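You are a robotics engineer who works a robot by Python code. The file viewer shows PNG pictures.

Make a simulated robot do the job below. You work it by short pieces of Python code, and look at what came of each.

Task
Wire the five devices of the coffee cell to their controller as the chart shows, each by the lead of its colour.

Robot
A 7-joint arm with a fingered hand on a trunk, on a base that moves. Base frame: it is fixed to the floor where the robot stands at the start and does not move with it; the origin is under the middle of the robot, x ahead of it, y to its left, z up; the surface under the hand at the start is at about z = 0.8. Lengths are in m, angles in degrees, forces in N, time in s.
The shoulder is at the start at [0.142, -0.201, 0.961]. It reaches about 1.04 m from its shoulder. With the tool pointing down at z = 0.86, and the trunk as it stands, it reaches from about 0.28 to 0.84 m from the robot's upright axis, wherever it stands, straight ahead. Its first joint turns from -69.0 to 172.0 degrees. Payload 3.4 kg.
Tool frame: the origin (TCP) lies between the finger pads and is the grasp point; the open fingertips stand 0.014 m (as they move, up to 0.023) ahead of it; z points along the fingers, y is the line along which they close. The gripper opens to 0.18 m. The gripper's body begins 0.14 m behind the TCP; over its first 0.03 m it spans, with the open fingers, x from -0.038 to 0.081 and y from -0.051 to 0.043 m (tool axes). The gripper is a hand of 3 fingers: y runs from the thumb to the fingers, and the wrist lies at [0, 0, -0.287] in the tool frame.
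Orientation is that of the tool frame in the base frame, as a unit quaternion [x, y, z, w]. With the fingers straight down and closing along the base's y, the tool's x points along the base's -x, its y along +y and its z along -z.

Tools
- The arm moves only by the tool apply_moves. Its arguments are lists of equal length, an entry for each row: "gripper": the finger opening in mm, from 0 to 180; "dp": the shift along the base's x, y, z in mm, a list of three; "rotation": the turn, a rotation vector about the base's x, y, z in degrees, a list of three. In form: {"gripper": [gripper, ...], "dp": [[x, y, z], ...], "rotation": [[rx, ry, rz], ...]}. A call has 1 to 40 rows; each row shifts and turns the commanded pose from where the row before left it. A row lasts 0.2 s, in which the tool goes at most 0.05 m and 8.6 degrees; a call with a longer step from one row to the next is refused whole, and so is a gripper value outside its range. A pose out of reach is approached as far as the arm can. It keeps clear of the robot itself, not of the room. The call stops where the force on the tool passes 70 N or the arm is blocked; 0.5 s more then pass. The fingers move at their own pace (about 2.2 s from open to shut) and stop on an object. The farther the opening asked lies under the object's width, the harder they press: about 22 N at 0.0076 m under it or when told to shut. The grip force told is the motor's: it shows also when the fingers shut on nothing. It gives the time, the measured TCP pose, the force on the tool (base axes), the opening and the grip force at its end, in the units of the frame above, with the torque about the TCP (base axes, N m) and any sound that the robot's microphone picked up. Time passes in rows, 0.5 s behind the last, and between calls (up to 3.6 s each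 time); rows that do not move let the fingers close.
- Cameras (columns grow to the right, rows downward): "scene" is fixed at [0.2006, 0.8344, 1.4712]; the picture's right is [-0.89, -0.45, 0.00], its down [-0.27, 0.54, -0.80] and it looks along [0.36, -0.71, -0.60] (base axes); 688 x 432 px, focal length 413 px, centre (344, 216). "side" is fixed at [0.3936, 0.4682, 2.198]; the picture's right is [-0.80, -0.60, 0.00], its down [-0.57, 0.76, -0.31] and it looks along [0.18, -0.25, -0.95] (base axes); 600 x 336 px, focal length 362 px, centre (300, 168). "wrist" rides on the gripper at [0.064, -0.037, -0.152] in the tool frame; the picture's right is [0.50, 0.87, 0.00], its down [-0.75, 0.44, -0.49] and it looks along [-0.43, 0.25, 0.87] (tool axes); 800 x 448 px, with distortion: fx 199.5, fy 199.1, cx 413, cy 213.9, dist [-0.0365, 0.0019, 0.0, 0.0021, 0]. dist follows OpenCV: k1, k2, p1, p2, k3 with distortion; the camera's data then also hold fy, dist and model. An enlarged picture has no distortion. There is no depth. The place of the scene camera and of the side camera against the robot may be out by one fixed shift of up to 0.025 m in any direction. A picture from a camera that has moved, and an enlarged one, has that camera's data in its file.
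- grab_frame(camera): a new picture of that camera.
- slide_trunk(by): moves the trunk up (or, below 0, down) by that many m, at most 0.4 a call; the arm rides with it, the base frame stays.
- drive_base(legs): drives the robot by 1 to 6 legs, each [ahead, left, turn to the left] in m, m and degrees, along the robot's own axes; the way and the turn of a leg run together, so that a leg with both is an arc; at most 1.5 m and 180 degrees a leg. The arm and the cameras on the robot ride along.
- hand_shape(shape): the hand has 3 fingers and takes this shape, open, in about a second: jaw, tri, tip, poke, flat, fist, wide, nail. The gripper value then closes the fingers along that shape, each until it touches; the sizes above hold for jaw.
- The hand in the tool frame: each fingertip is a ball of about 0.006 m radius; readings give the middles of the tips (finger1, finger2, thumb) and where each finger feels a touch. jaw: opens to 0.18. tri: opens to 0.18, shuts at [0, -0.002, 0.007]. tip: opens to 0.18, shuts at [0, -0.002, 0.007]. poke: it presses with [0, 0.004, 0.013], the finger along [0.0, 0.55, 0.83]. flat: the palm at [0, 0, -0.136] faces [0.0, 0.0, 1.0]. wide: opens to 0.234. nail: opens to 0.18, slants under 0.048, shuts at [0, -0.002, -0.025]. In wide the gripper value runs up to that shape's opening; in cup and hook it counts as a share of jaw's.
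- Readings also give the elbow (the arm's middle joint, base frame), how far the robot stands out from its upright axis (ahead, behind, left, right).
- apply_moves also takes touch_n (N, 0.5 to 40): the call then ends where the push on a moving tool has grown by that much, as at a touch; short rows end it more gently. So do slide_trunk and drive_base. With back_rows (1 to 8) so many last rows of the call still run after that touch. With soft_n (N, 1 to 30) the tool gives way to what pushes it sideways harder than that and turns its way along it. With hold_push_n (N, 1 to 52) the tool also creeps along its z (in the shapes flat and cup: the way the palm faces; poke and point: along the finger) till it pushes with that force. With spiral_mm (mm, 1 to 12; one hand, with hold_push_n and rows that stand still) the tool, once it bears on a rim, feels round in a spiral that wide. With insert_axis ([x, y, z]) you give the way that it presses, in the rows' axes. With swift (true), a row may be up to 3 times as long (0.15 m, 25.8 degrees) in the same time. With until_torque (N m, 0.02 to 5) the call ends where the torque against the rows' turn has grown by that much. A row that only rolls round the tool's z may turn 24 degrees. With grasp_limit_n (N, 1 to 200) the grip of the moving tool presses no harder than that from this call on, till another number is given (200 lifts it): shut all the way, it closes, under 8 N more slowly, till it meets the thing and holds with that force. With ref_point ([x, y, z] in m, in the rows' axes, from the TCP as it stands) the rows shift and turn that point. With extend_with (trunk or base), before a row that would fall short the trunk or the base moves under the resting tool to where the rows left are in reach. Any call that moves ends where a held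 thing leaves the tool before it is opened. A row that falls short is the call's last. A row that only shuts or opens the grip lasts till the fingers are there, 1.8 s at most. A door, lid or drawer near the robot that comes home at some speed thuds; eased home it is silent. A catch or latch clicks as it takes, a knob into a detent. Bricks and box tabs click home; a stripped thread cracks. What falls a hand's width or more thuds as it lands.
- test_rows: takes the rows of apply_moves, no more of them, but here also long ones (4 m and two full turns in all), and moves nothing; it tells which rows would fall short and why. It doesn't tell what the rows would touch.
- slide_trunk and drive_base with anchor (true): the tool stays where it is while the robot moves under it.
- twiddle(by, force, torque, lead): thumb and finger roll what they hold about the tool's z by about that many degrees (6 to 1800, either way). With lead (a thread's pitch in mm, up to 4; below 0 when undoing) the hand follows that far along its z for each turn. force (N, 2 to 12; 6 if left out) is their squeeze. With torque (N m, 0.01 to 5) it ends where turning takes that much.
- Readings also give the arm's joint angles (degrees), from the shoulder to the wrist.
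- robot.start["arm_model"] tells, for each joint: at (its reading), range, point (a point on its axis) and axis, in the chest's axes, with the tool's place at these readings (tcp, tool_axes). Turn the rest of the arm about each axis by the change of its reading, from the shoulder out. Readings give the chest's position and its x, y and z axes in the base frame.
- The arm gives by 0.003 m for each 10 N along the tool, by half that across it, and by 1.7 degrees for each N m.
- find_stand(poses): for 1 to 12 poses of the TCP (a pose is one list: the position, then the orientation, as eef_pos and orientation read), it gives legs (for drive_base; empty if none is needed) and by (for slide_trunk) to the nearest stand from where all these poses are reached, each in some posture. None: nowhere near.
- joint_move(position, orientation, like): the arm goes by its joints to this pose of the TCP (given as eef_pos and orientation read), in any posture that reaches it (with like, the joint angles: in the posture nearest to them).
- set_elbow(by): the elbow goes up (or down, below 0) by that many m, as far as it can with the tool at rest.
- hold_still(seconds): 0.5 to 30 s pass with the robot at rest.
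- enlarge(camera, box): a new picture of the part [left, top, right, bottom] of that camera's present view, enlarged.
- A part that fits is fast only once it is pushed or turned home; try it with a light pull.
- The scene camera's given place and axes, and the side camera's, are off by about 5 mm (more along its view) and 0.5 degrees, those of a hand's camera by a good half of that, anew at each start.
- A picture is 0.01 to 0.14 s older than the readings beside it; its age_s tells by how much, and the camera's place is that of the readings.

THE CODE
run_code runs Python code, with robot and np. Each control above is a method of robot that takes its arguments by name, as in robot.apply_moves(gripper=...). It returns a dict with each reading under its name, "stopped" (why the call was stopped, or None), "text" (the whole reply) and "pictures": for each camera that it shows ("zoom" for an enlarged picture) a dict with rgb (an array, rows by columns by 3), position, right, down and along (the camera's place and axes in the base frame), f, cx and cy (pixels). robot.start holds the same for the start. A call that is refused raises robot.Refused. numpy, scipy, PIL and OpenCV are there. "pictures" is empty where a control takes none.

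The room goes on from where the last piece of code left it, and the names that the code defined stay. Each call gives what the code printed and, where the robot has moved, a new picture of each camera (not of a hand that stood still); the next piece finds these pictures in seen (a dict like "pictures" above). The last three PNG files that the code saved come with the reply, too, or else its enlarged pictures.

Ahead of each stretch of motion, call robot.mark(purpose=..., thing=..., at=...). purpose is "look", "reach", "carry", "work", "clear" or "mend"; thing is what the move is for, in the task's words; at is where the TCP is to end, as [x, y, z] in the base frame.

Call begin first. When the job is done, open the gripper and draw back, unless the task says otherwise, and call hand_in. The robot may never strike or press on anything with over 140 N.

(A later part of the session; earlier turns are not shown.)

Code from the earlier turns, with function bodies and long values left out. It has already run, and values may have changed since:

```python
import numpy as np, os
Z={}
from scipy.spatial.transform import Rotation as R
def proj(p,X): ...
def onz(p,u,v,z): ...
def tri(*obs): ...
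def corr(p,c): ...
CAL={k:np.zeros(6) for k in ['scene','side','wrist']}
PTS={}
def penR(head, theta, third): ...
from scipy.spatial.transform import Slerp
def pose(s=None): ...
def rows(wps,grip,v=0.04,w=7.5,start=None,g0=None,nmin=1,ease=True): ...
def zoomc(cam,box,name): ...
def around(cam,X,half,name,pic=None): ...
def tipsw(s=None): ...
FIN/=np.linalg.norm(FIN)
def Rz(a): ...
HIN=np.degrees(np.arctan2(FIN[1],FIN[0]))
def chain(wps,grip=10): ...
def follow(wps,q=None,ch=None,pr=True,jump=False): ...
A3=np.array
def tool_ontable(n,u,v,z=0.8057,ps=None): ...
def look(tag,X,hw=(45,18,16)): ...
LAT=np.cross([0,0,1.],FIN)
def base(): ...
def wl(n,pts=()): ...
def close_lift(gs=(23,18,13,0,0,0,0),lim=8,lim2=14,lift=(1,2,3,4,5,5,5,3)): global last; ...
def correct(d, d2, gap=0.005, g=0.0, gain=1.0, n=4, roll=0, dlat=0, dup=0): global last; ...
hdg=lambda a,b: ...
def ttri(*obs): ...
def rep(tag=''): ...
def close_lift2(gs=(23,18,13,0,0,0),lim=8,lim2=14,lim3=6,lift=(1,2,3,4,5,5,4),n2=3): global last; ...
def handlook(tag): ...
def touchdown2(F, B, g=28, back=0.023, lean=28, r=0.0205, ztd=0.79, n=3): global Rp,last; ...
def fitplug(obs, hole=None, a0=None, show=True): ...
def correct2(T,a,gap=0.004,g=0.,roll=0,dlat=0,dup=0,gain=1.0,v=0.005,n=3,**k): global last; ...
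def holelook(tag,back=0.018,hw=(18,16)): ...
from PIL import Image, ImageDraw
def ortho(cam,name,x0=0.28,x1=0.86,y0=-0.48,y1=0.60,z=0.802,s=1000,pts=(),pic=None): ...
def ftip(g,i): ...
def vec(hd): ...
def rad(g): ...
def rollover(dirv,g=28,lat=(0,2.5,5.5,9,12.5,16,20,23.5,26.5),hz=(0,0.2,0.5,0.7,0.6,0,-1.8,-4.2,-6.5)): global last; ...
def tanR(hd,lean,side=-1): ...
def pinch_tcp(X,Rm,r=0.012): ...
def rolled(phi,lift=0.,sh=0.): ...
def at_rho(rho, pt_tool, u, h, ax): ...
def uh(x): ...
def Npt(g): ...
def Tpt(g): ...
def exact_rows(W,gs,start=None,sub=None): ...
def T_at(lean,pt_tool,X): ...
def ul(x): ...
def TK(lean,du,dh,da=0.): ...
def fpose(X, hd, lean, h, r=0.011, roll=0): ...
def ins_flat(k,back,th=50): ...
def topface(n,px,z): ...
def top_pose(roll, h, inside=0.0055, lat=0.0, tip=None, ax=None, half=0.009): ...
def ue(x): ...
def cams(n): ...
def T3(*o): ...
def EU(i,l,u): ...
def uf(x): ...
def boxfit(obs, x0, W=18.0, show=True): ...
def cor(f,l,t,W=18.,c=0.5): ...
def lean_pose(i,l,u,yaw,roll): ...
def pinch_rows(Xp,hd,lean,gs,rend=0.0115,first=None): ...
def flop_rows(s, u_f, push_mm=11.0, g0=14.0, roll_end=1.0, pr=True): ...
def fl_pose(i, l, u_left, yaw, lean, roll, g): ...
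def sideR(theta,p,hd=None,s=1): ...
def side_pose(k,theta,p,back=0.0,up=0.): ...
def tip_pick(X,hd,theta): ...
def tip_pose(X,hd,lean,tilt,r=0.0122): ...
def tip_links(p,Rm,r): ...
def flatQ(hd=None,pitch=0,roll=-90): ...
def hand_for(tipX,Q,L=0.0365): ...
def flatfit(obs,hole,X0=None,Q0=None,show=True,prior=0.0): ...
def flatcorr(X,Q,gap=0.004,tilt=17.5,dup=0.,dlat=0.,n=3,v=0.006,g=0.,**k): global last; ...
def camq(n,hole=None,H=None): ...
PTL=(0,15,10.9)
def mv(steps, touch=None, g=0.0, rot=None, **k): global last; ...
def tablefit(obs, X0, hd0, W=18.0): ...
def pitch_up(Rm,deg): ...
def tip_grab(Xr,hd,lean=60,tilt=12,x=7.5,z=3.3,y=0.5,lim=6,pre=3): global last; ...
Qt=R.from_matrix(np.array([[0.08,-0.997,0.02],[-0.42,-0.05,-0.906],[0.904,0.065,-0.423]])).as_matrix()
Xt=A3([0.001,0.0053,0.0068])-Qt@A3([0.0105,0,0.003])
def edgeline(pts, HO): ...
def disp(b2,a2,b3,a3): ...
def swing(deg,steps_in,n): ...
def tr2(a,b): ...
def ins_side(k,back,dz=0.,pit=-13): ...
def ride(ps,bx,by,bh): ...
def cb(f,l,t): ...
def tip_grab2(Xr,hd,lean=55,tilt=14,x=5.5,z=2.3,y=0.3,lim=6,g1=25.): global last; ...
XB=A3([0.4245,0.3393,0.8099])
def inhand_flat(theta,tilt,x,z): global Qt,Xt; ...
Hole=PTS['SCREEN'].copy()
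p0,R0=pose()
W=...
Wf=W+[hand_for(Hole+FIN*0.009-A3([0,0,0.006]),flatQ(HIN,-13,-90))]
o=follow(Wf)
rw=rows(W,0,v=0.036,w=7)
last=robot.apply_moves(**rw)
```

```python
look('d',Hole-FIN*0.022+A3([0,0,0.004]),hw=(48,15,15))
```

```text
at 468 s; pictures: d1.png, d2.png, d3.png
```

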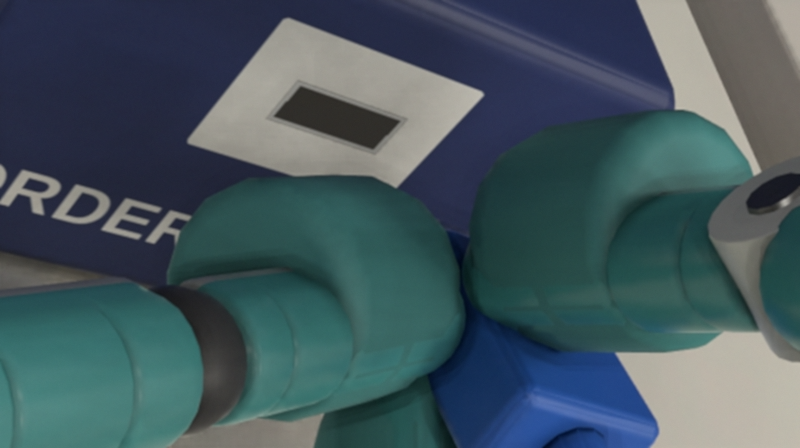

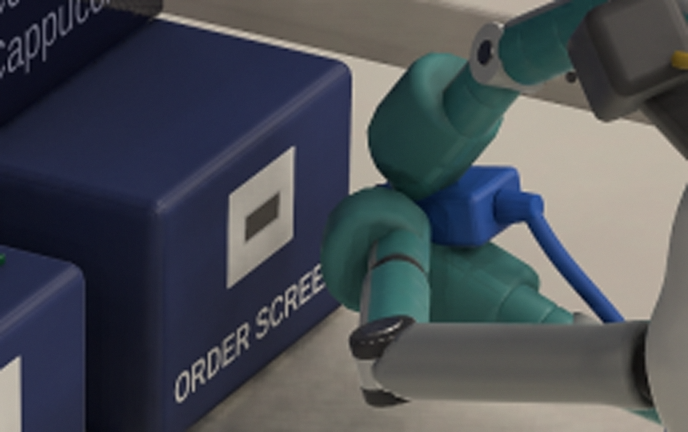

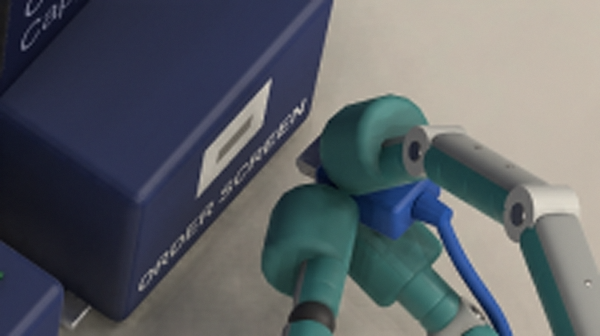

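```python
HO={'d1':(339,116),'d2':(262,218),'d3':(235,142)}
Xh,r=tri(*[(cams(n),*HO[n]) for n in HO]); print(Xh.round(4),r,Hole)
TB=(36.6,-2.6,7.2)
obs=[('d1',525,397,cb(0,-1,1)),('d1',660,432,cb(0,-1,-1)),
('d2',470,203,cb(0,-1,1)),('d2',470,247,cb(0,1,1)),('d2',517,170,cb(0,-1,-1)),('d2',538,206,(-7,0,0)),
('d3',297,160,TB),('d3',397,203,cb(0,-1,1)),('d3',393,238,cb(0,1,1)),('d3',435,183,cb(0,-1,-1)),('d3',447,214,(-7,0,0)),('d3',320,172,cb(1,-1,1))]
X,Q,T=flatfit(obs,HO,prior=1)
p0,R0=pose(); print((R0.T@Q).round(3))
for t in tipsw(): print((Q.T@(t-X)*1000).round(1))
for nm,o in (('plate TL',(('d1',286,18),('d2',230,194),('d3',207,147))),('plate TR',(('d1',485,94),('d2',294,147),('d3',272,79))),('plate BL',(('d1',187,141),('d2',227,288),('d3',196,198))),('slot TL',(('d1',301,86),('d2',246,217))),('slot BR',(('d1',374,150),('d2',278,219)))):
    P,r=tri(*[(camq(n,HO),u,v) for n,u,v in o]); d=(P-Hole)*1000; print(nm,A3([d@FIN,d@LAT,d[2]]).round(1),r)
zoomc('wrist',[375,160,459,225],'e1'); around('side',Hole-FIN*0.03+A3([0,0,0.005]),9,'e3'); around('scene',A3([0.37,0.32,0.81]),40,'e2')
```

```text
[ 0.7789 -0.3876  0.8394] [0.3, 0.2, 0.3] [ 0.7805 -0.3897  0.839 ]
tip in,left,up [-19.2 -10.4   1.7] yaw -2.7 pitch -15.1 roll -84.3 rms 0.99 | moved in hand [-0.8 -6.3 -1.2] [ 6.   1.7 -4.1]
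res [1.2 1.  0.8 2.1 1.4 2.2 0.4 2.5 0.6 3.7 1.8 0.4]
[[ 0.05  -0.992  0.119]
 [-0.446 -0.129 -0.886]
 [ 0.894 -0.008 -0.449]]
[ 10.4 -10.9  11.4]
[10.6  9.7 10.2]
[12.1 -0.2 19.2]
plate TL [ 1.3 13.4 10.5] [1.0, 0.4, 0.7]
plate TR [  0.8 -16.   10.4] [0.1, 0.0, 0.1]
plate BL [  1.   14.3 -11.6] [0.7, 0.4, 0.4]
slot TL [-0.3  7.8  3.1] [0.3, 0.3]
slot BR [ 0.4 -8.4 -3.7] [0.0, 0.0]
at 474 s; pictures: e1.png, e3.png, e2.png
```

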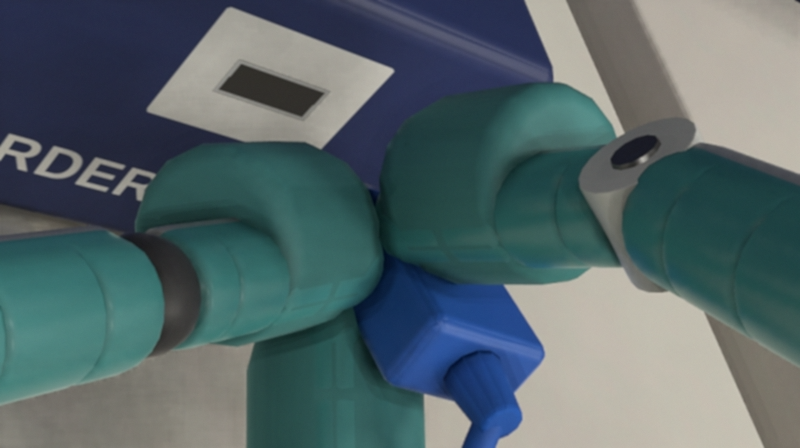

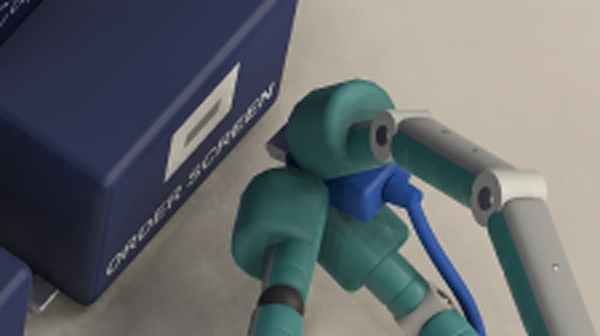

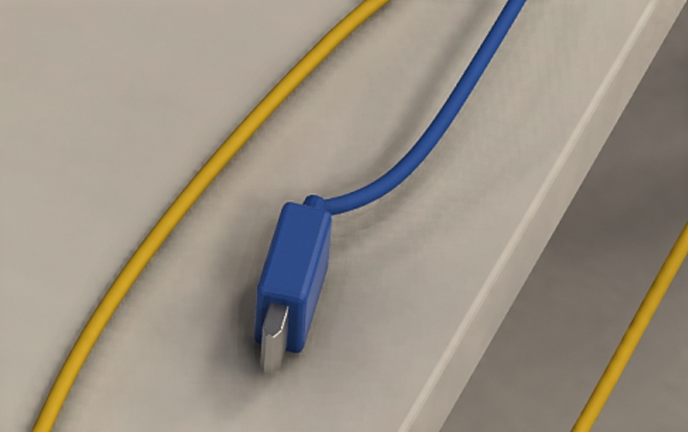

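```python
HO={'e1':(273,89),'e3':(204,121),'d2':(262,218)}
obs=[('e1',385,380,cb(0,1,1)),('e1',440,322,cb(0,-1,1)),('e1',543,353,cb(0,-1,-1)),('e1',497,421,(-7.2,0,0)),
('d2',470,203,cb(0,-1,1)),('d2',470,247,cb(0,1,1)),('d2',517,170,cb(0,-1,-1)),('d2',538,206,(-7.2,0,0)),
('e3',266,146,TB),('e3',366,184,cb(0,-1,1)),('e3',368,221,cb(0,1,1)),('e3',415,198,(-7.2,0,0)),('e3',288,155,cb(1,-1,1))]
X,Q,T=flatfit(obs,HO,prior=1)
print((R0.T@Q).round(3))
def wire(n,X,Q,HO=None,W=21.,tw=7.3,tt=2.7,out=None):
    c=camq(n,HO) if HO else cams(n); im=Image.fromarray(Z[n]['rgb']).copy(); d=ImageDraw.Draw(im)
    for (x0,x1,a,b,col) in ((0,27,5.1,W/2,(255,255,0)),(27,36.5,tt,tw,(255,0,255))):
        P={(i,j,k):tuple(proj(c,X+Q@A3([(x0,x1)[i],a*(2*j-1),b*(2*k-1)])/1000)) for i in (0,1) for j in (0,1) for k in (0,1)}
        for p in P:
            for ax in range(3):
                if p[ax]==0: q=list(p); q[ax]=1; d.line([P[p],P[tuple(q)]],fill=col)
    im.save((out or 'w'+n)+'.png')
for n in ('e1','d2','e3'): wire(n,X,Q,HO)
```

```text
tip in,left,up [-19.7 -10.2   0.6] yaw -1.1 pitch -16.4 roll -86.0 rms 0.83 | moved in hand [-1.  -7.  -1.5] [ 4.4  3.1 -2.1]
res [1.  0.9 1.  2.2 1.2 2.9 1.2 1.4 1.  2.2 0.7 1.4 0.6]
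[[ 0.028 -0.996  0.081]
 [-0.47  -0.085 -0.878]
 [ 0.882 -0.013 -0.471]]
at 474 s; pictures: we1.png, wd2.png, we3.png
```

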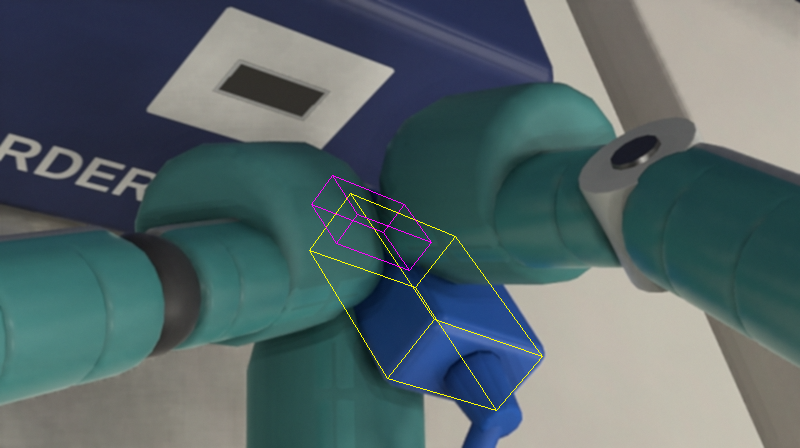

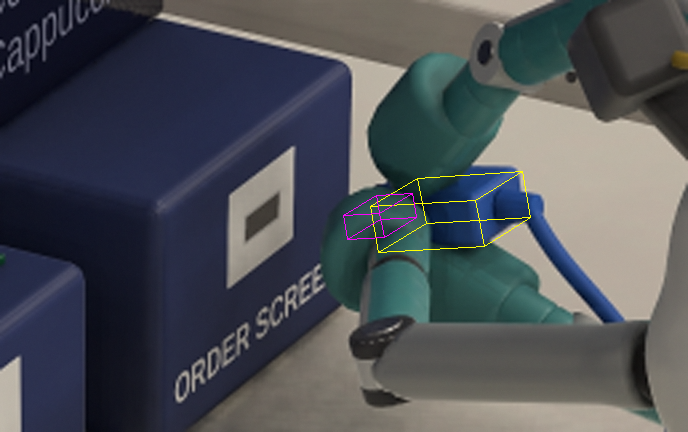

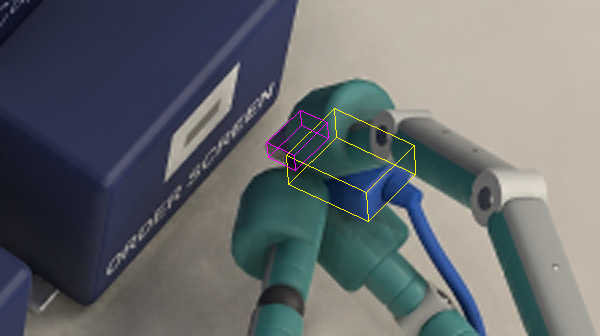

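```python
Q2=flatQ(HIN-1.8,-15.6,-86.5); T2=Hole+FIN*(-0.0193)+LAT*(-0.0098)+A3([0,0,0.0011]); X2=T2-Q2[:,0]*0.0365
flatcorr(X2,Q2,gap=0.005,v=0.006,touch_n=4)
zoomc('wrist',[375,160,459,225],'d1'); around('scene',Hole-FIN*0.016+A3([0,0,0.003]),12,'d2'); around('side',Hole-FIN*0.016+A3([0,0,0.003]),11,'d3')
```

```text
shift [13.7  8.4 -2.4] rot [-3.4 -0.3  2.7] plug pitch -15.1
 None [0.7456, -0.3707, 0.8481] [-0.7, 0.3, 0.6] ['clock: 479.1', 'opening: 0.004', 'grasp_force: 5.9', 'fingertips: [[0.0108, 0.0042, 0.0081], [-0.0107, 0.002, 0.0078], [0.0004, -0.0029, 0.0057]]', 'touch: [[0.0059, 0.0032, 0.0077], [-0.0056, 0.0021, 0.0065], [0.0003, 0.0011, 0.0083]]']
at 479 s; pictures: scene, wrist, side, d1.png, d2.png, d3.png
```

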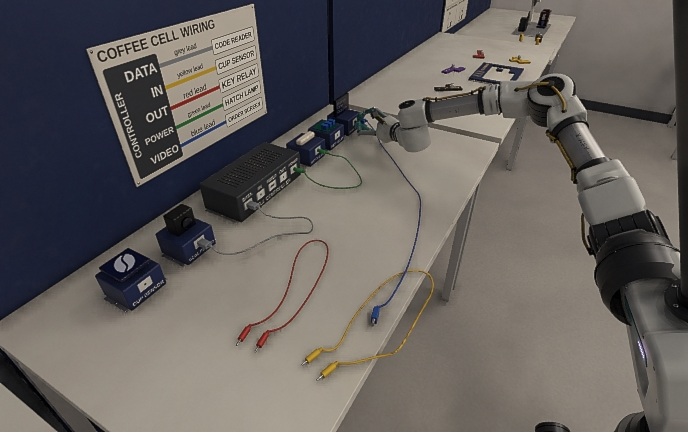

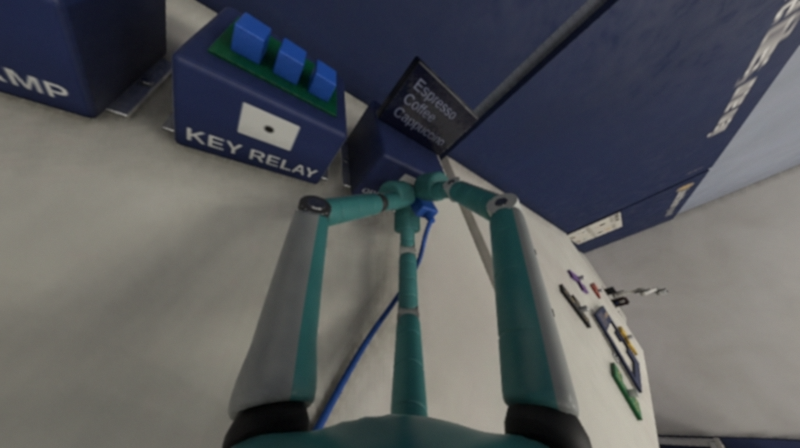

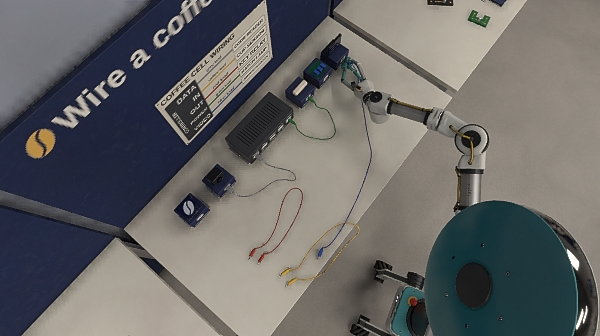

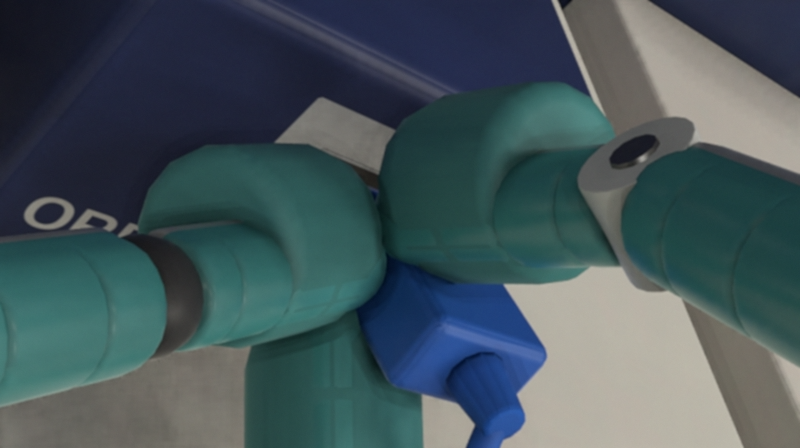

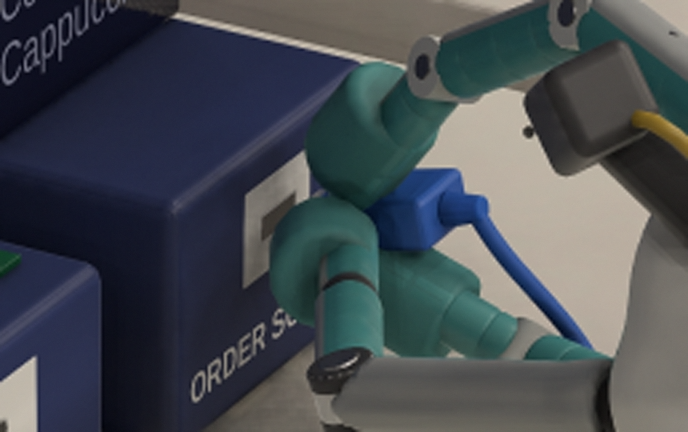

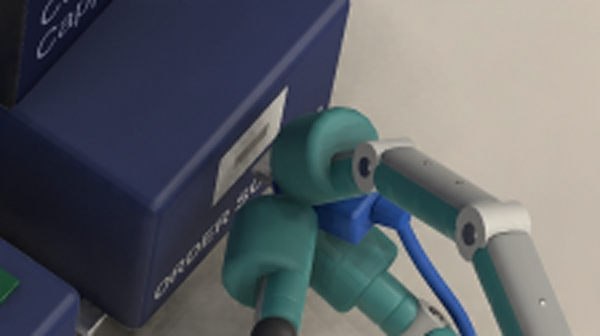

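```python
HO={'d1':(320,97,PTL),'d2':(243,196,PTL),'d3':(222,157,PTL)}
obs=[('d1',391,385,cb(0,1,1)),('d1',445,323,cb(0,-1,1)),('d1',547,354,cb(0,-1,-1)),('d1',502,420,(-7.2,0,0)),
('d2',417,207,cb(0,-1,1)),('d2',417,250,cb(0,1,1)),('d2',459,171,cb(0,-1,-1)),('d2',484,210,(-7.2,0,0)),
('d3',355,206,cb(0,-1,1)),('d3',356,242,cb(0,1,1)),('d3',405,220,(-7.2,0,0)),('d3',252,172,TB),('d3',252,172,TB)]
X,Q,T=flatfit(obs,HO,X0=Hole-FIN*0.0402+A3([0,0,0.0095]),Q0=flatQ(HIN,-15.1,-90),prior=25)
edgeline([('d1',371,187),('d2',312,196),('d3',252,172),('d3',270,150)],HO)
d=(T-Hole)*1000; e=A3([d@FIN,d@LAT,d[2]]); e=np.clip((e-A3([-5,0,0]))*0.6,-2,2); print('error used',e)
p0,R0=pose()
robot.mark(purpose="work",thing="blue lead's plug into the ORDER SCREEN",at=[float(x) for x in p0+FIN*0.014-A3([0,0,0.006])])
mv([(2-e[0],-e[1]*0.6,-e[2]*0.6-0.2),(2,-e[1]*0.4,-e[2]*0.4-0.2),(1.5,0,0),(1.2,0,0),(0.8,0,-0.2),(0.6,0,-0.3)],2.2,grasp_limit_n=4.5)
zoomc('wrist',[375,160,459,225],'f1'); around('scene',Hole-FIN*0.016+A3([0,0,0.003]),12,'f2'); around('side',Hole-FIN*0.016+A3([0,0,0.003]),11,'f3')
```

```text
tip in,left,up [-7.4  1.5  1.5] yaw 1.5 pitch -16.0 roll -88.7 rms 0.82 | moved in hand [-2.2  0.7  2. ] [1.3 0.8 1.1]
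res [0.9 0.7 1.  1.3 0.4 2.3 0.7 2.1 2.9 0.6 1.7 0.7 0.7]
edge in,up [-7.1  5.2] res [-0.09  0.11  0.18 -0.2 ] dirs [[0.62, 0.79], [0.7, 0.72], [0.95, 0.31], [0.95, 0.31]]
error used [-1.4347  0.8844  0.9002]
moved in,left,up [8.3 0.7 0. ] F [-1.1, -0.1, -0.7] | stopped in row 6: the force on the tool changed by as much as was asked; the commanded pose now lies on the row's line, as far along as the tool got | ['grasp_force: 4.2', 'fingertips: [[0.0108, 0.0042, 0.0081], [-0.0102, 0.0015, 0.0072], [0.0006, -0.0031, 0.0046]]', 'touch: [[0.0063, 0.0039, 0.0076], [-0.0061, 0.002, 0.0088], [-0.001, 0.0008, 0.007]]']
at 481 s; pictures: scene, wrist, side, f1.png, f2.png, f3.png
```

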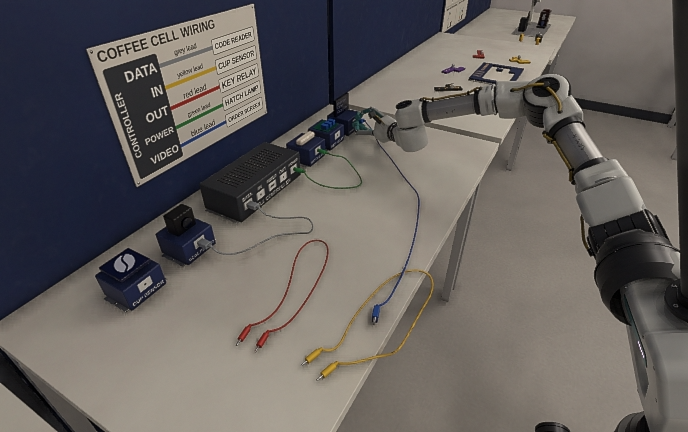

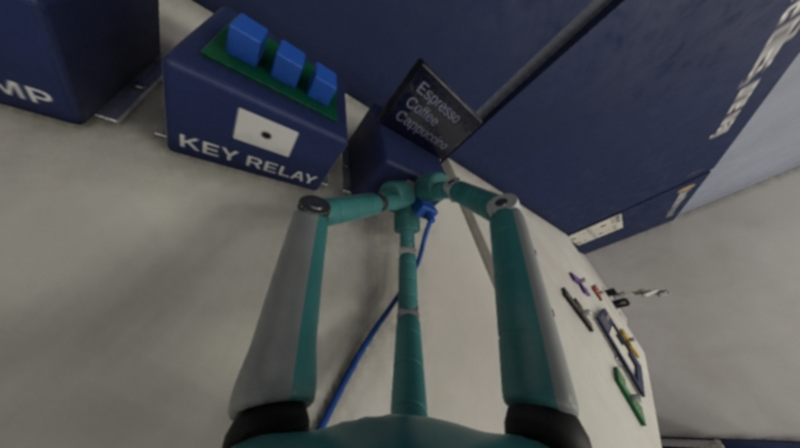

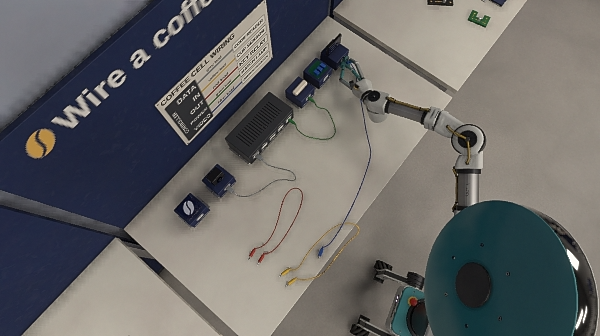

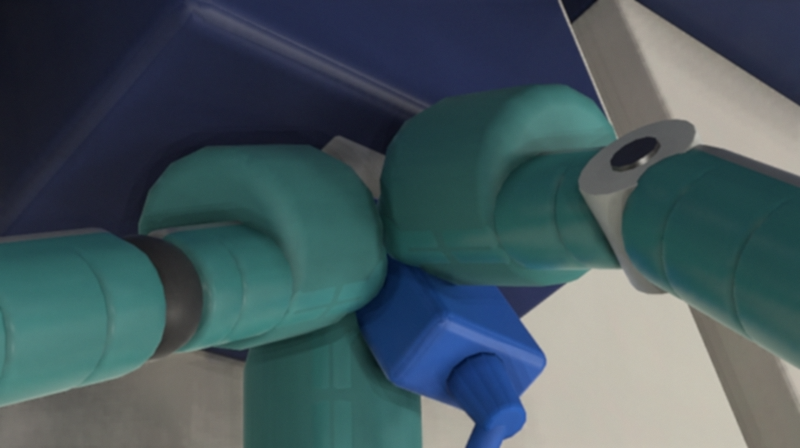

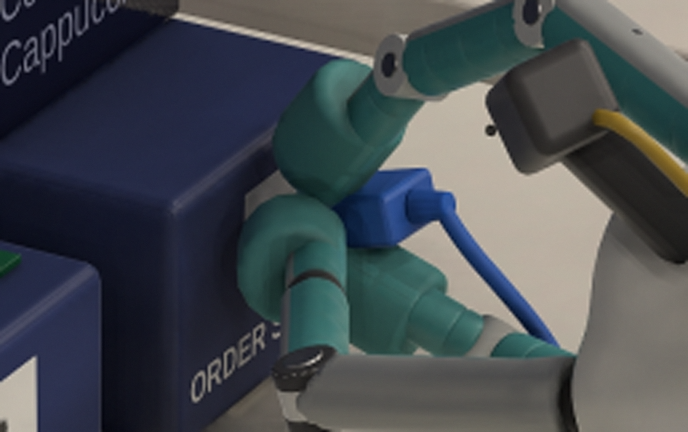

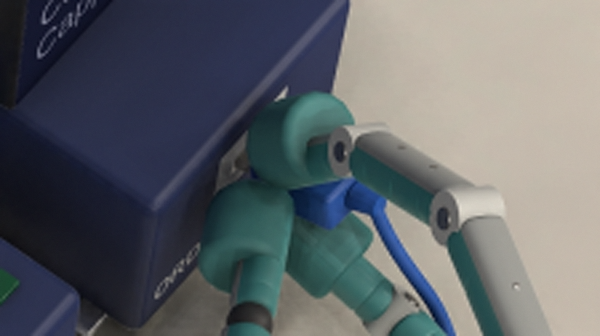

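```python
mv([(0.3,-0.1,-0.8),(0.8,-0.2,-0.7),(0.9,-0.2,-0.8),(0.6,-0.2,-1.2),(0.5,-0.2,-1.4),(0.5,0,-1.4),(0.6,0,-1.0),(0.7,0,-0.4),(0,0,0)],4.5)
zoomc('wrist',[375,160,459,225],'f1'); around('scene',Hole-FIN*0.016+A3([0,0,0.003]),12,'f2'); around('side',Hole-FIN*0.016+A3([0,0,0.003]),11,'f3')
```

```text
moved in,left,up [ 1.  0. -2.] F [-2.9, 2.8, 1.2] | stopped in row 6: the force on the tool changed by as much as was asked; the commanded pose now lies on the row's line, as far along as the tool got | ['grasp_force: 4.8', 'fingertips: [[0.0098, 0.0032, 0.0077], [-0.0096, 0.0018, 0.0082], [0.0006, -0.0031, 0.0046]]', 'touch: [[0.0057, 0.0023, 0.0079], [-0.006, 0.0022, 0.0067], [-0.0004, 0.001, 0.0065]]']
at 483 s; pictures: scene, wrist, side, f1.png, f2.png, f3.png
```

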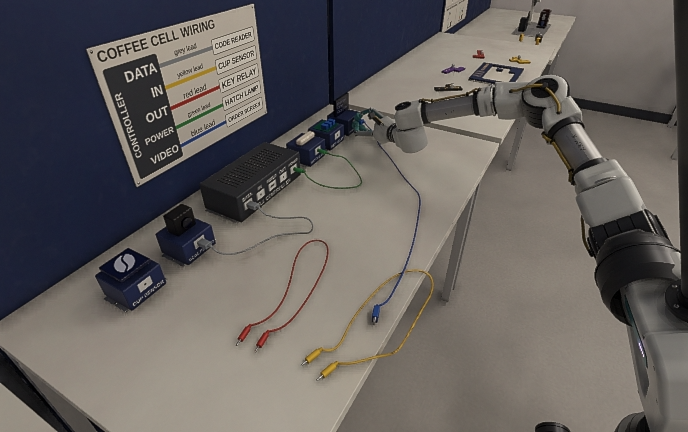

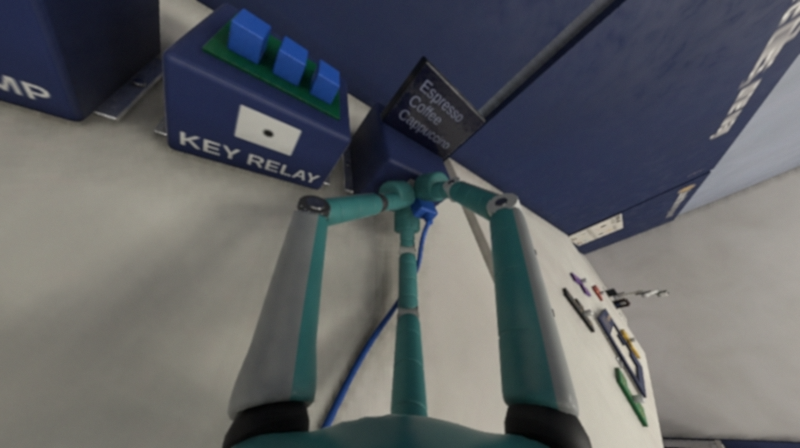

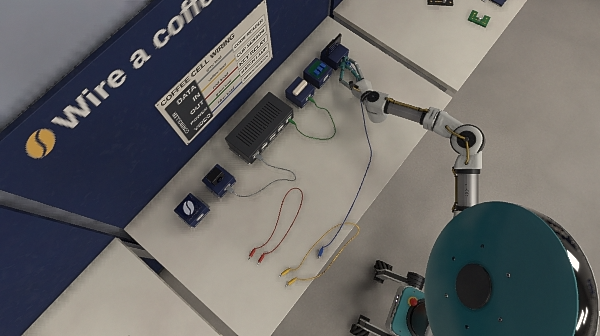

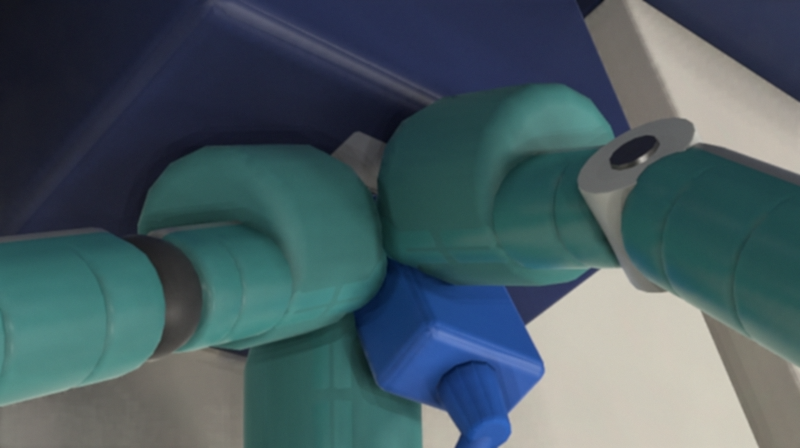

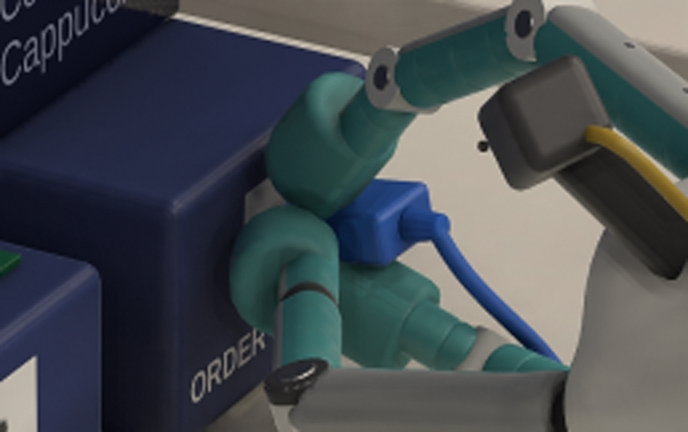

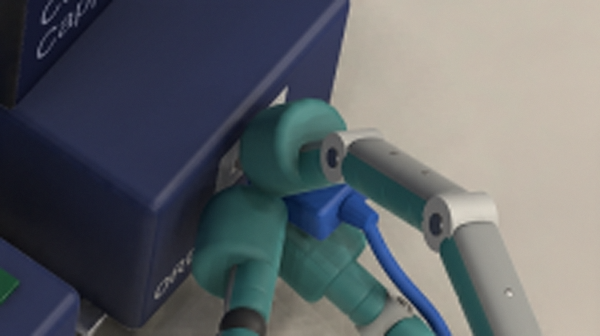

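```python
mv([(0.2,0.2,-1.2),(0.3,0.2,-1.2),(0.5,0.1,-1.1),(0.8,0,-0.6),(1.0,0,-0.2),(1.0,0,0),(1.0,0,0),(0,0,0)],4.5)
zoomc('wrist',[375,160,459,225],'f1'); around('scene',Hole-FIN*0.016+A3([0,0,0.003]),12,'f2'); around('side',Hole-FIN*0.016+A3([0,0,0.003]),11,'f3')
```

```text
moved in,left,up [ 1.5  0.6 -2.1] F [-2.7, 1.9, 1.1] | stopped in row 7: the force on the tool changed by as much as was asked; the commanded pose now lies on the row's line, as far along as the tool got | ['grasp_force: 4.4', 'fingertips: [[0.01, 0.0027, 0.0074], [-0.0096, 0.0018, 0.0082], [0.0006, -0.0031, 0.0046]]', 'touch: [[0.0065, 0.0023, 0.0084], [-0.0056, 0.0022, 0.0071], [0.0003, 0.0015, 0.0073]]']
at 485 s; pictures: scene, wrist, side, f1.png, f2.png, f3.png
```

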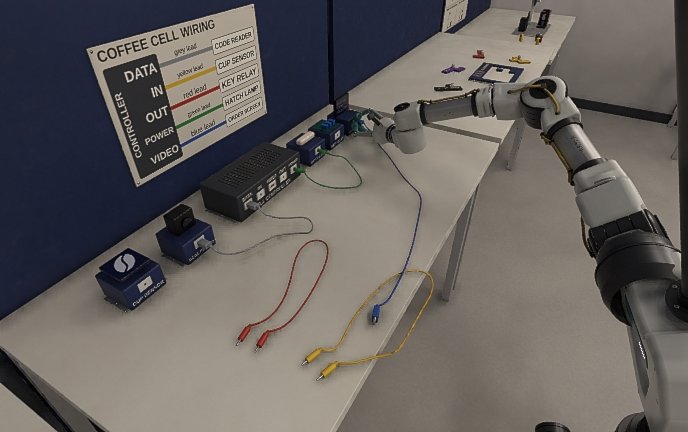

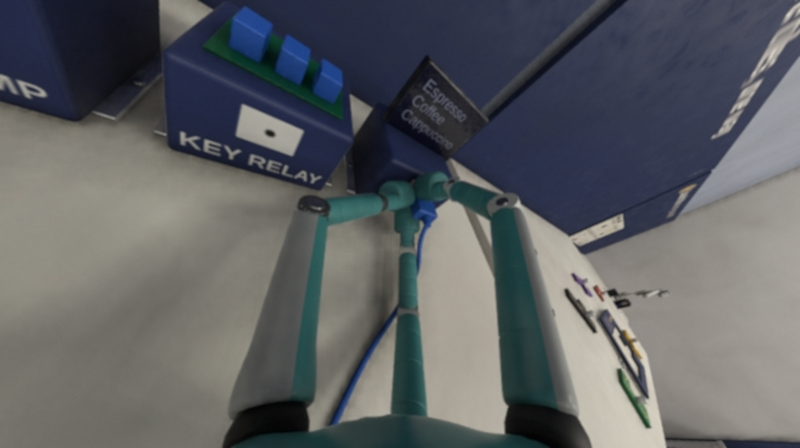

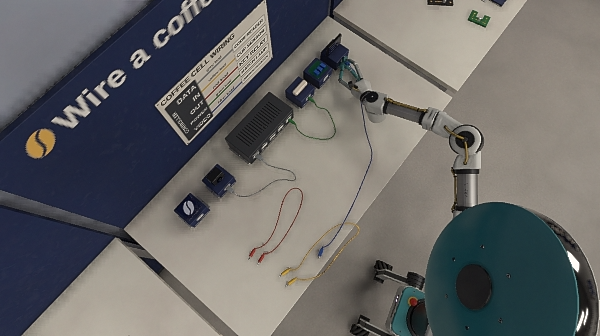

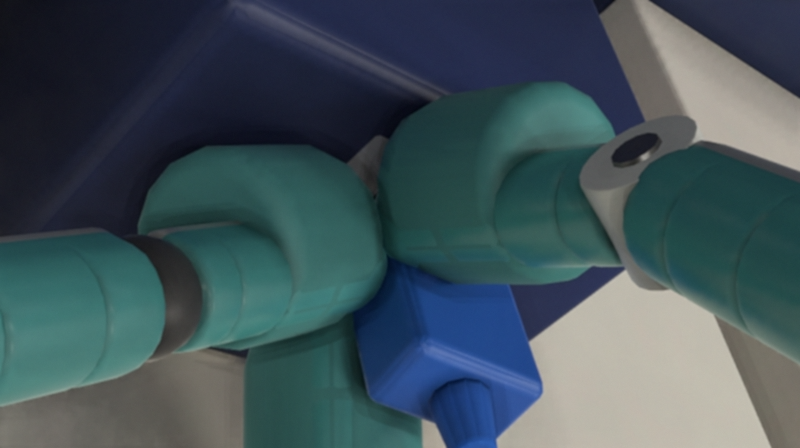

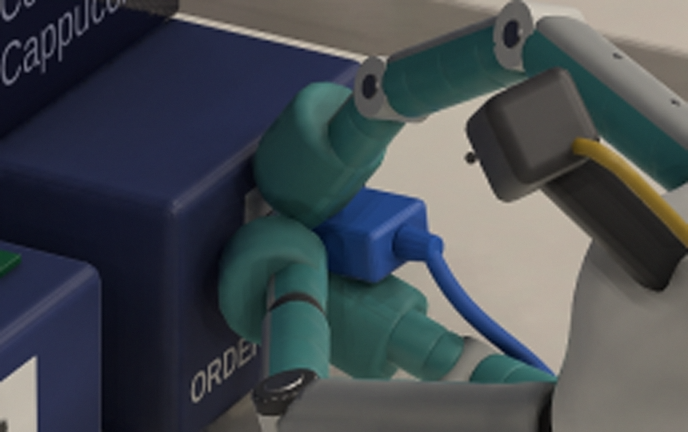

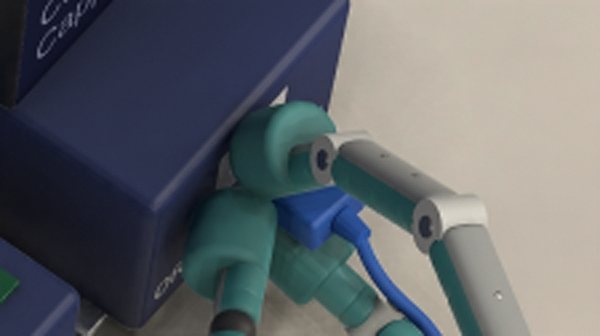

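```python
HO={'f1':(380,135,PTL),'f2':(243,196,PTL),'f3':(222,157,PTL)}
obs=[('f1',373,400,cb(0,1,1)),('f1',424,342,cb(0,-1,1)),('f1',542,388,cb(0,-1,-1)),
('f2',373,237,cb(0,-1,1)),('f2',372,283,cb(0,1,1)),('f2',425,202,cb(0,-1,-1)),('f2',438,247,(-7.2,0,0)),
('f3',315,222,cb(0,-1,1)),('f3',314,250,cb(0,1,1)),('f3',362,232,(-7.2,0,0))]
X,Q,T=flatfit(obs,HO,X0=Hole-FIN*0.032,Q0=flatQ(HIN,-2,-90),prior=25)
print(last['touch'])
```

```text
tip in,left,up [2.4 3.2 2. ] yaw -2.6 pitch -2.8 roll -90.6 rms 0.68 | moved in hand [-1.8  4.9  3.8] [-0.6  0.8 -2.6]
res [1.5 0.8 0.6 0.7 1.3 1.  1.9 1.9 0.5 0.5]
[[0.0065, 0.0023, 0.0084], [-0.0056, 0.0022, 0.0071], [0.0003, 0.0015, 0.0073]]
at 485 s; pictures: none, as the robot has not moved
```

```python
robot.mark(purpose="mend",thing="blue lead's plug in the ORDER SCREEN, pinch crept to the edge",at=[float(x) for x in pose()[0]-FIN*0.004-LAT*0.004])
mv([(-1.2,0,0),(-0.8,0,0.2),(-1.5,-2.2,0),(-1.0,-1.8,0),(0,0,0),(0,0,0),(0,0,0)],g=[17.,17.,17.,17.,0.,0.,0.],grasp_limit_n=6)
zoomc('wrist',[375,160,459,225],'f1'); around('scene',Hole-FIN*0.016+A3([0,0,0.003]),12,'f2'); around('side',Hole-FIN*0.016+A3([0,0,0.003]),11,'f3')
```

```text
moved in,left,up [-2.7 -4.8 -4.1] F [0.2, 0.4, 0.0] | None | ['mean force: [-0.02, -0.24, 0.01]', 'grasp_force: 5.8', 'fingertips: [[0.0042, 0.0045, 0.0074], [-0.005, 0.004, 0.0082], [-0.0003, -0.0038, 0.0086]]']
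at 488 s; pictures: scene, wrist, side, f1.png, f2.png, f3.png
```

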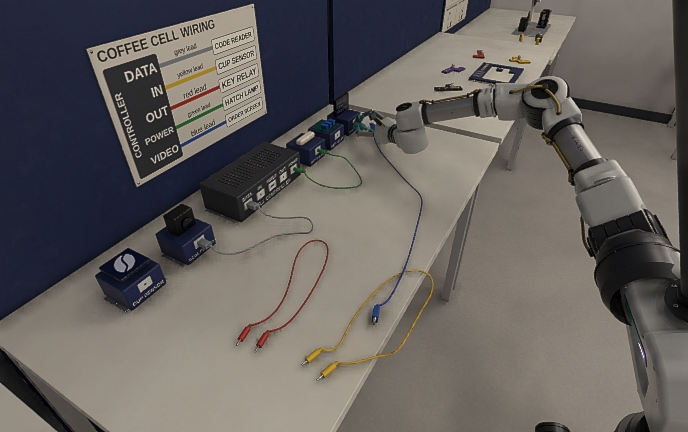

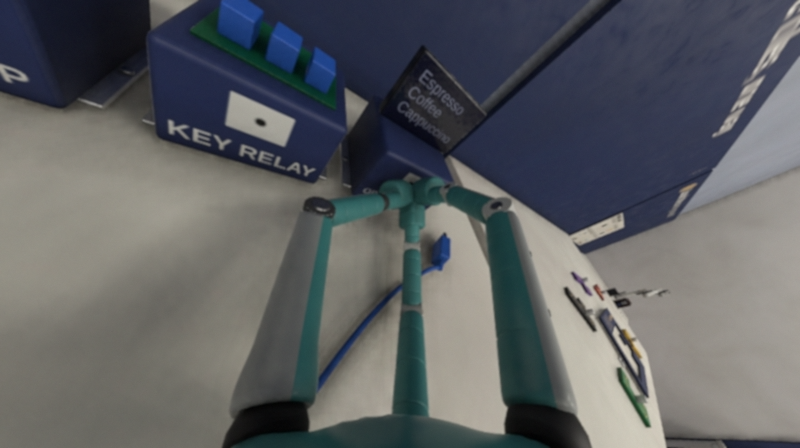

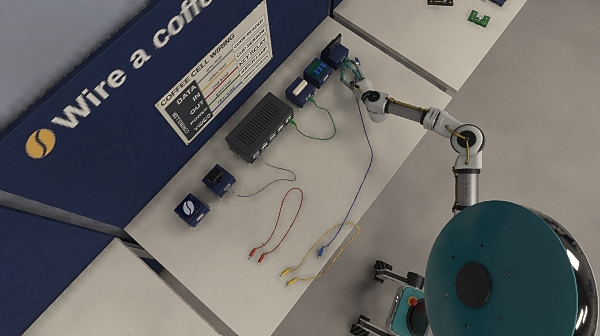

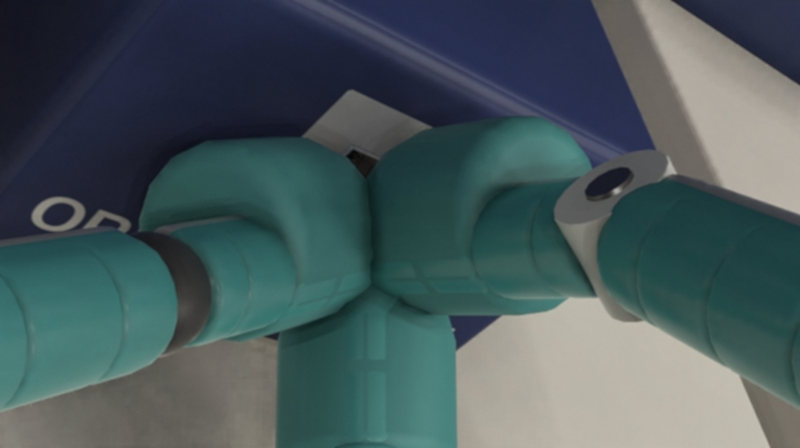

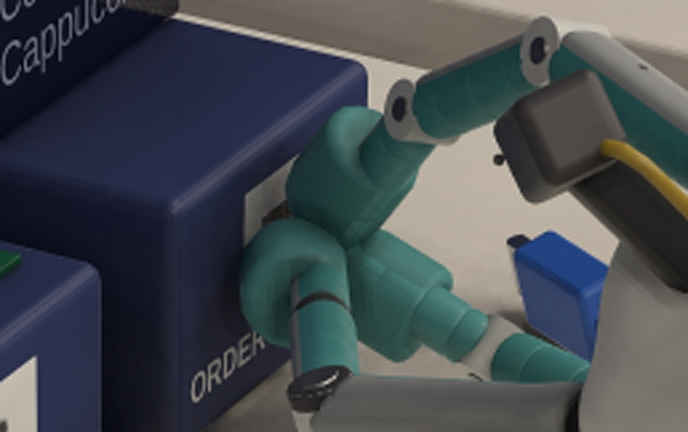

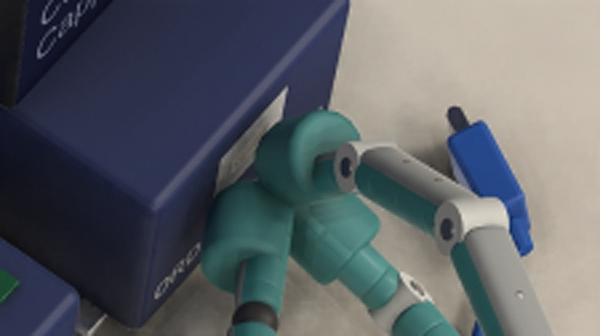

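```python
G=tool_ontable('f1',0,0) if False else onz(corr(seen['side'],CAL['side']),*[v for v in (proj(corr(seen['side'],CAL['side']),onz(cams('f3'),487,175,0.82)))],0.82); print(G)
zoomc('wrist',[405,222,480,282],'d1'); around('scene',G,12,'d2'); around('side',G,11,'d3')
```

```text
[ 0.7281 -0.432   0.82  ]
at 488 s; pictures: d1.png, d2.png, d3.png
```

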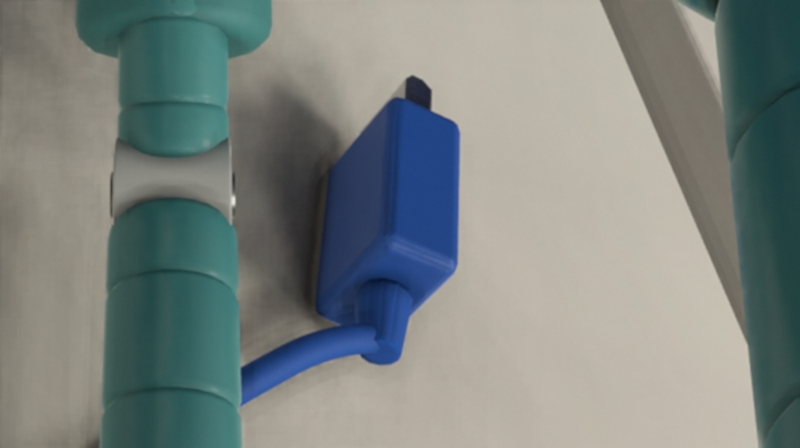

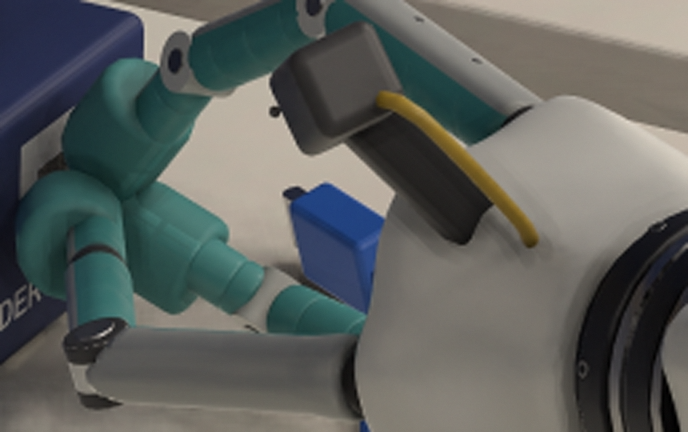

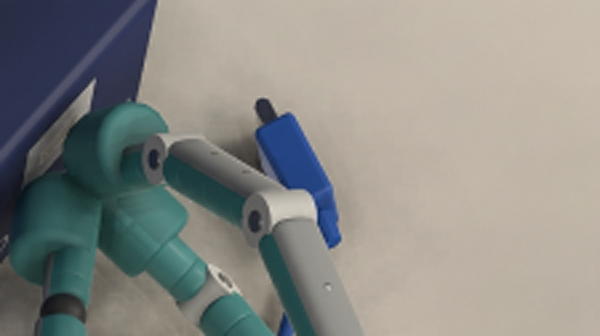

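```python
obs=[('d1',397,98,cb(1,1,1)),('d1',459,123,cb(1,-1,1)),('d1',391,238,cb(0,1,1)),('d1',457,268,cb(0,-1,1)),('d1',316,309,cb(0,1,-1)),('d1',330,172,cb(1,1,-1)),
('d2',293,200,cb(1,1,1)),('d2',329,183,cb(1,-1,1)),('d2',368,248,cb(0,1,1)),('d2',303,268,cb(1,1,-1)),
('d3',255,130,cb(1,1,1)),('d3',289,112,cb(1,-1,1)),('d3',331,183,cb(0,-1,1))]
Xb,Qb=boxfit(obs,(A3([0.715,-0.425,0.8105]),-30,0,0))
Xw,Qw,hw_=tablefit([o for o in obs if o[0]=='d1'],Xb,-30,W=21.)
Xs_,Qs_,hs_=tablefit([o for o in obs if o[0]!='d1'],Xb,-30,W=21.)
XB=(Xw+Xs_)/2; hB=(hw_+hs_+R.from_matrix(Qb).as_euler('ZYX',degrees=True)[0])/3
p0,R0=pose()
pk=tip_pose(XB+vec(hB)[0]*0.006+A3([0,0,0.001]),hB,53,8,r=0.022); hv=(pk[0]-vec(hB)[0]*0.008+A3([0,0,0.025]),pk[1])
sl=Slerp([0,1],R.from_matrix([R0,hv[1]]))
W=[(p0+A3([-0.012,0,0.018]),sl(0.12).as_matrix()),((p0+hv[0])/2+A3([-0.012,0,0.028]),sl(0.6).as_matrix()),hv]
for a,b in W+[pk]: print(a.round(3),np.round(tip_links(a,b,0.022)[:,0],3).tolist(),tip_links(a,b,0.022)[:,:,2].min().round(3))
rw=rows(W,33,v=0.02,w=7.5); rw['gripper'][:3]=[0.]*3; print(len(rw['dp']),robot.test_rows(**rw)['text'][:100]); o=follow(W+[pk])
```

```text
rear [-64.1, -597.7, -69.7] [ 0.715  -0.4297  0.8093] yaw -25.5 pitch 2.1 roll -13.8 rms 0.43 cam shifts [ 0.5 -0.6  1.5  2.3 -0.6  0.9]
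rear [ 0.7147 -0.4272  0.8105] heading -28.9 rms 1.16
rear [ 0.7169 -0.429   0.8105] heading -27.9 rms 1.18
[ 0.741 -0.374  0.858] [[0.744, -0.389, 0.875], [0.735, -0.384, 0.838], [0.757, -0.358, 0.856]] 0.819
[ 0.723 -0.401  0.872] [[0.718, -0.423, 0.874], [0.721, -0.393, 0.851], [0.741, -0.394, 0.883]] 0.836
[ 0.717 -0.428  0.848] [[0.707, -0.445, 0.837], [0.721, -0.409, 0.837], [0.733, -0.434, 0.863]] 0.837
[ 0.724 -0.432  0.823] [[0.715, -0.449, 0.812], [0.728, -0.413, 0.812], [0.74, -0.438, 0.838]] 0.812
16 every row is in reach
fingertips at the last pose, as now bent (base frame): [[0.718, -0.435, 0.842]
[ -12.  115.   16.   74. -146.   34.    2.] err 0.0 margin 18 elbow [ 0.18 -0.23  1.08] wrist [ 0.51 -0.23  0.94]
[  -9.  109.   23.   62. -107.   35.   -1.] err 0.0 margin 28 elbow [ 0.16 -0.25  1.06] wrist [ 0.51 -0.27  1.02]
[-20. 105.  34.  49. -74.  35.  -0.] err 0.0 margin 40 elbow [ 0.16 -0.26  1.02] wrist [ 0.5  -0.35  1.02]
[-26. 105.  34.  47. -69.  32.  -3.] err 0.0 margin 40 elbow [ 0.17 -0.25  1.02] wrist [ 0.51 -0.35  1.  ]
at 488 s; pictures: scene, wrist, side
```

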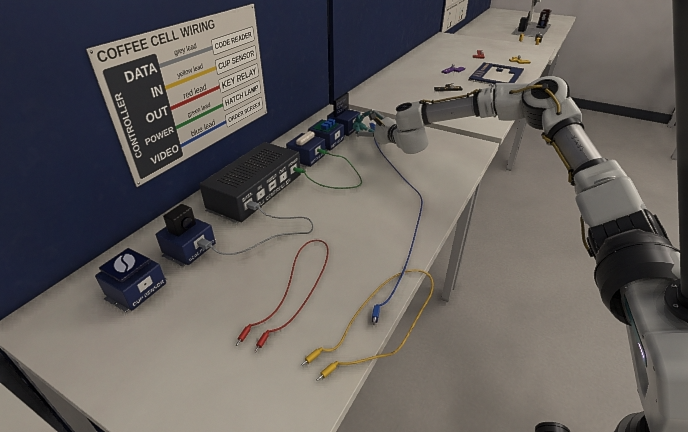

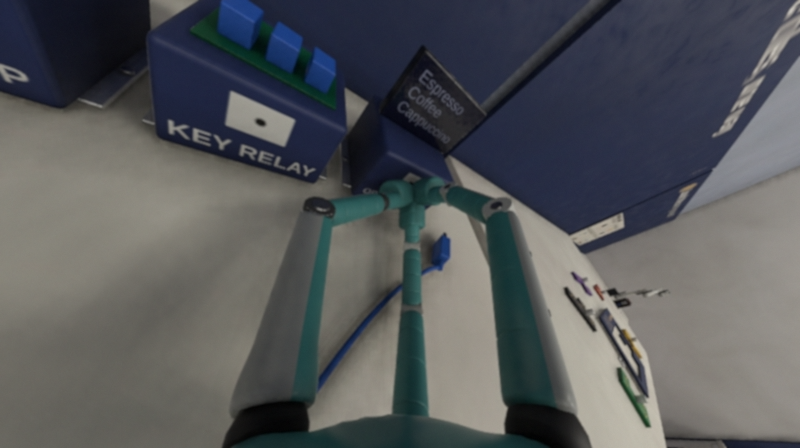

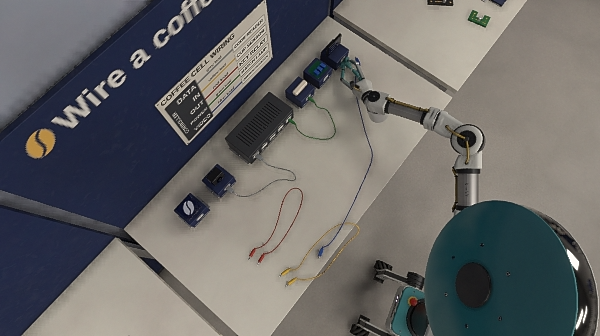

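```python
robot.mark(purpose="mend",thing="blue lead's plug, dropped before the ORDER SCREEN",at=[float(x) for x in pk[0]])
last=robot.apply_moves(**rw,grasp_limit_n=200); rep('hover')
zoomc('wrist',[395,160,479,225],'d1'); around('scene',XB+vec(hB)[0]*0.012,12,'d2'); around('side',XB+vec(hB)[0]*0.012,11,'d3')
```

```text
hover None [0.7166, -0.4283, 0.8503] [0.1, 0.4, 0.1] ['clock: 492.1', 'opening: 0.0322', 'grasp_force: 0.0', 'fingertips: [[0.0187, 0.0126, 0.0073], [-0.0205, 0.011, 0.0067], [0.0006, -0.0232, 0.0074]]']
at 492 s; pictures: scene, wrist, side, d1.png, d2.png, d3.png
```

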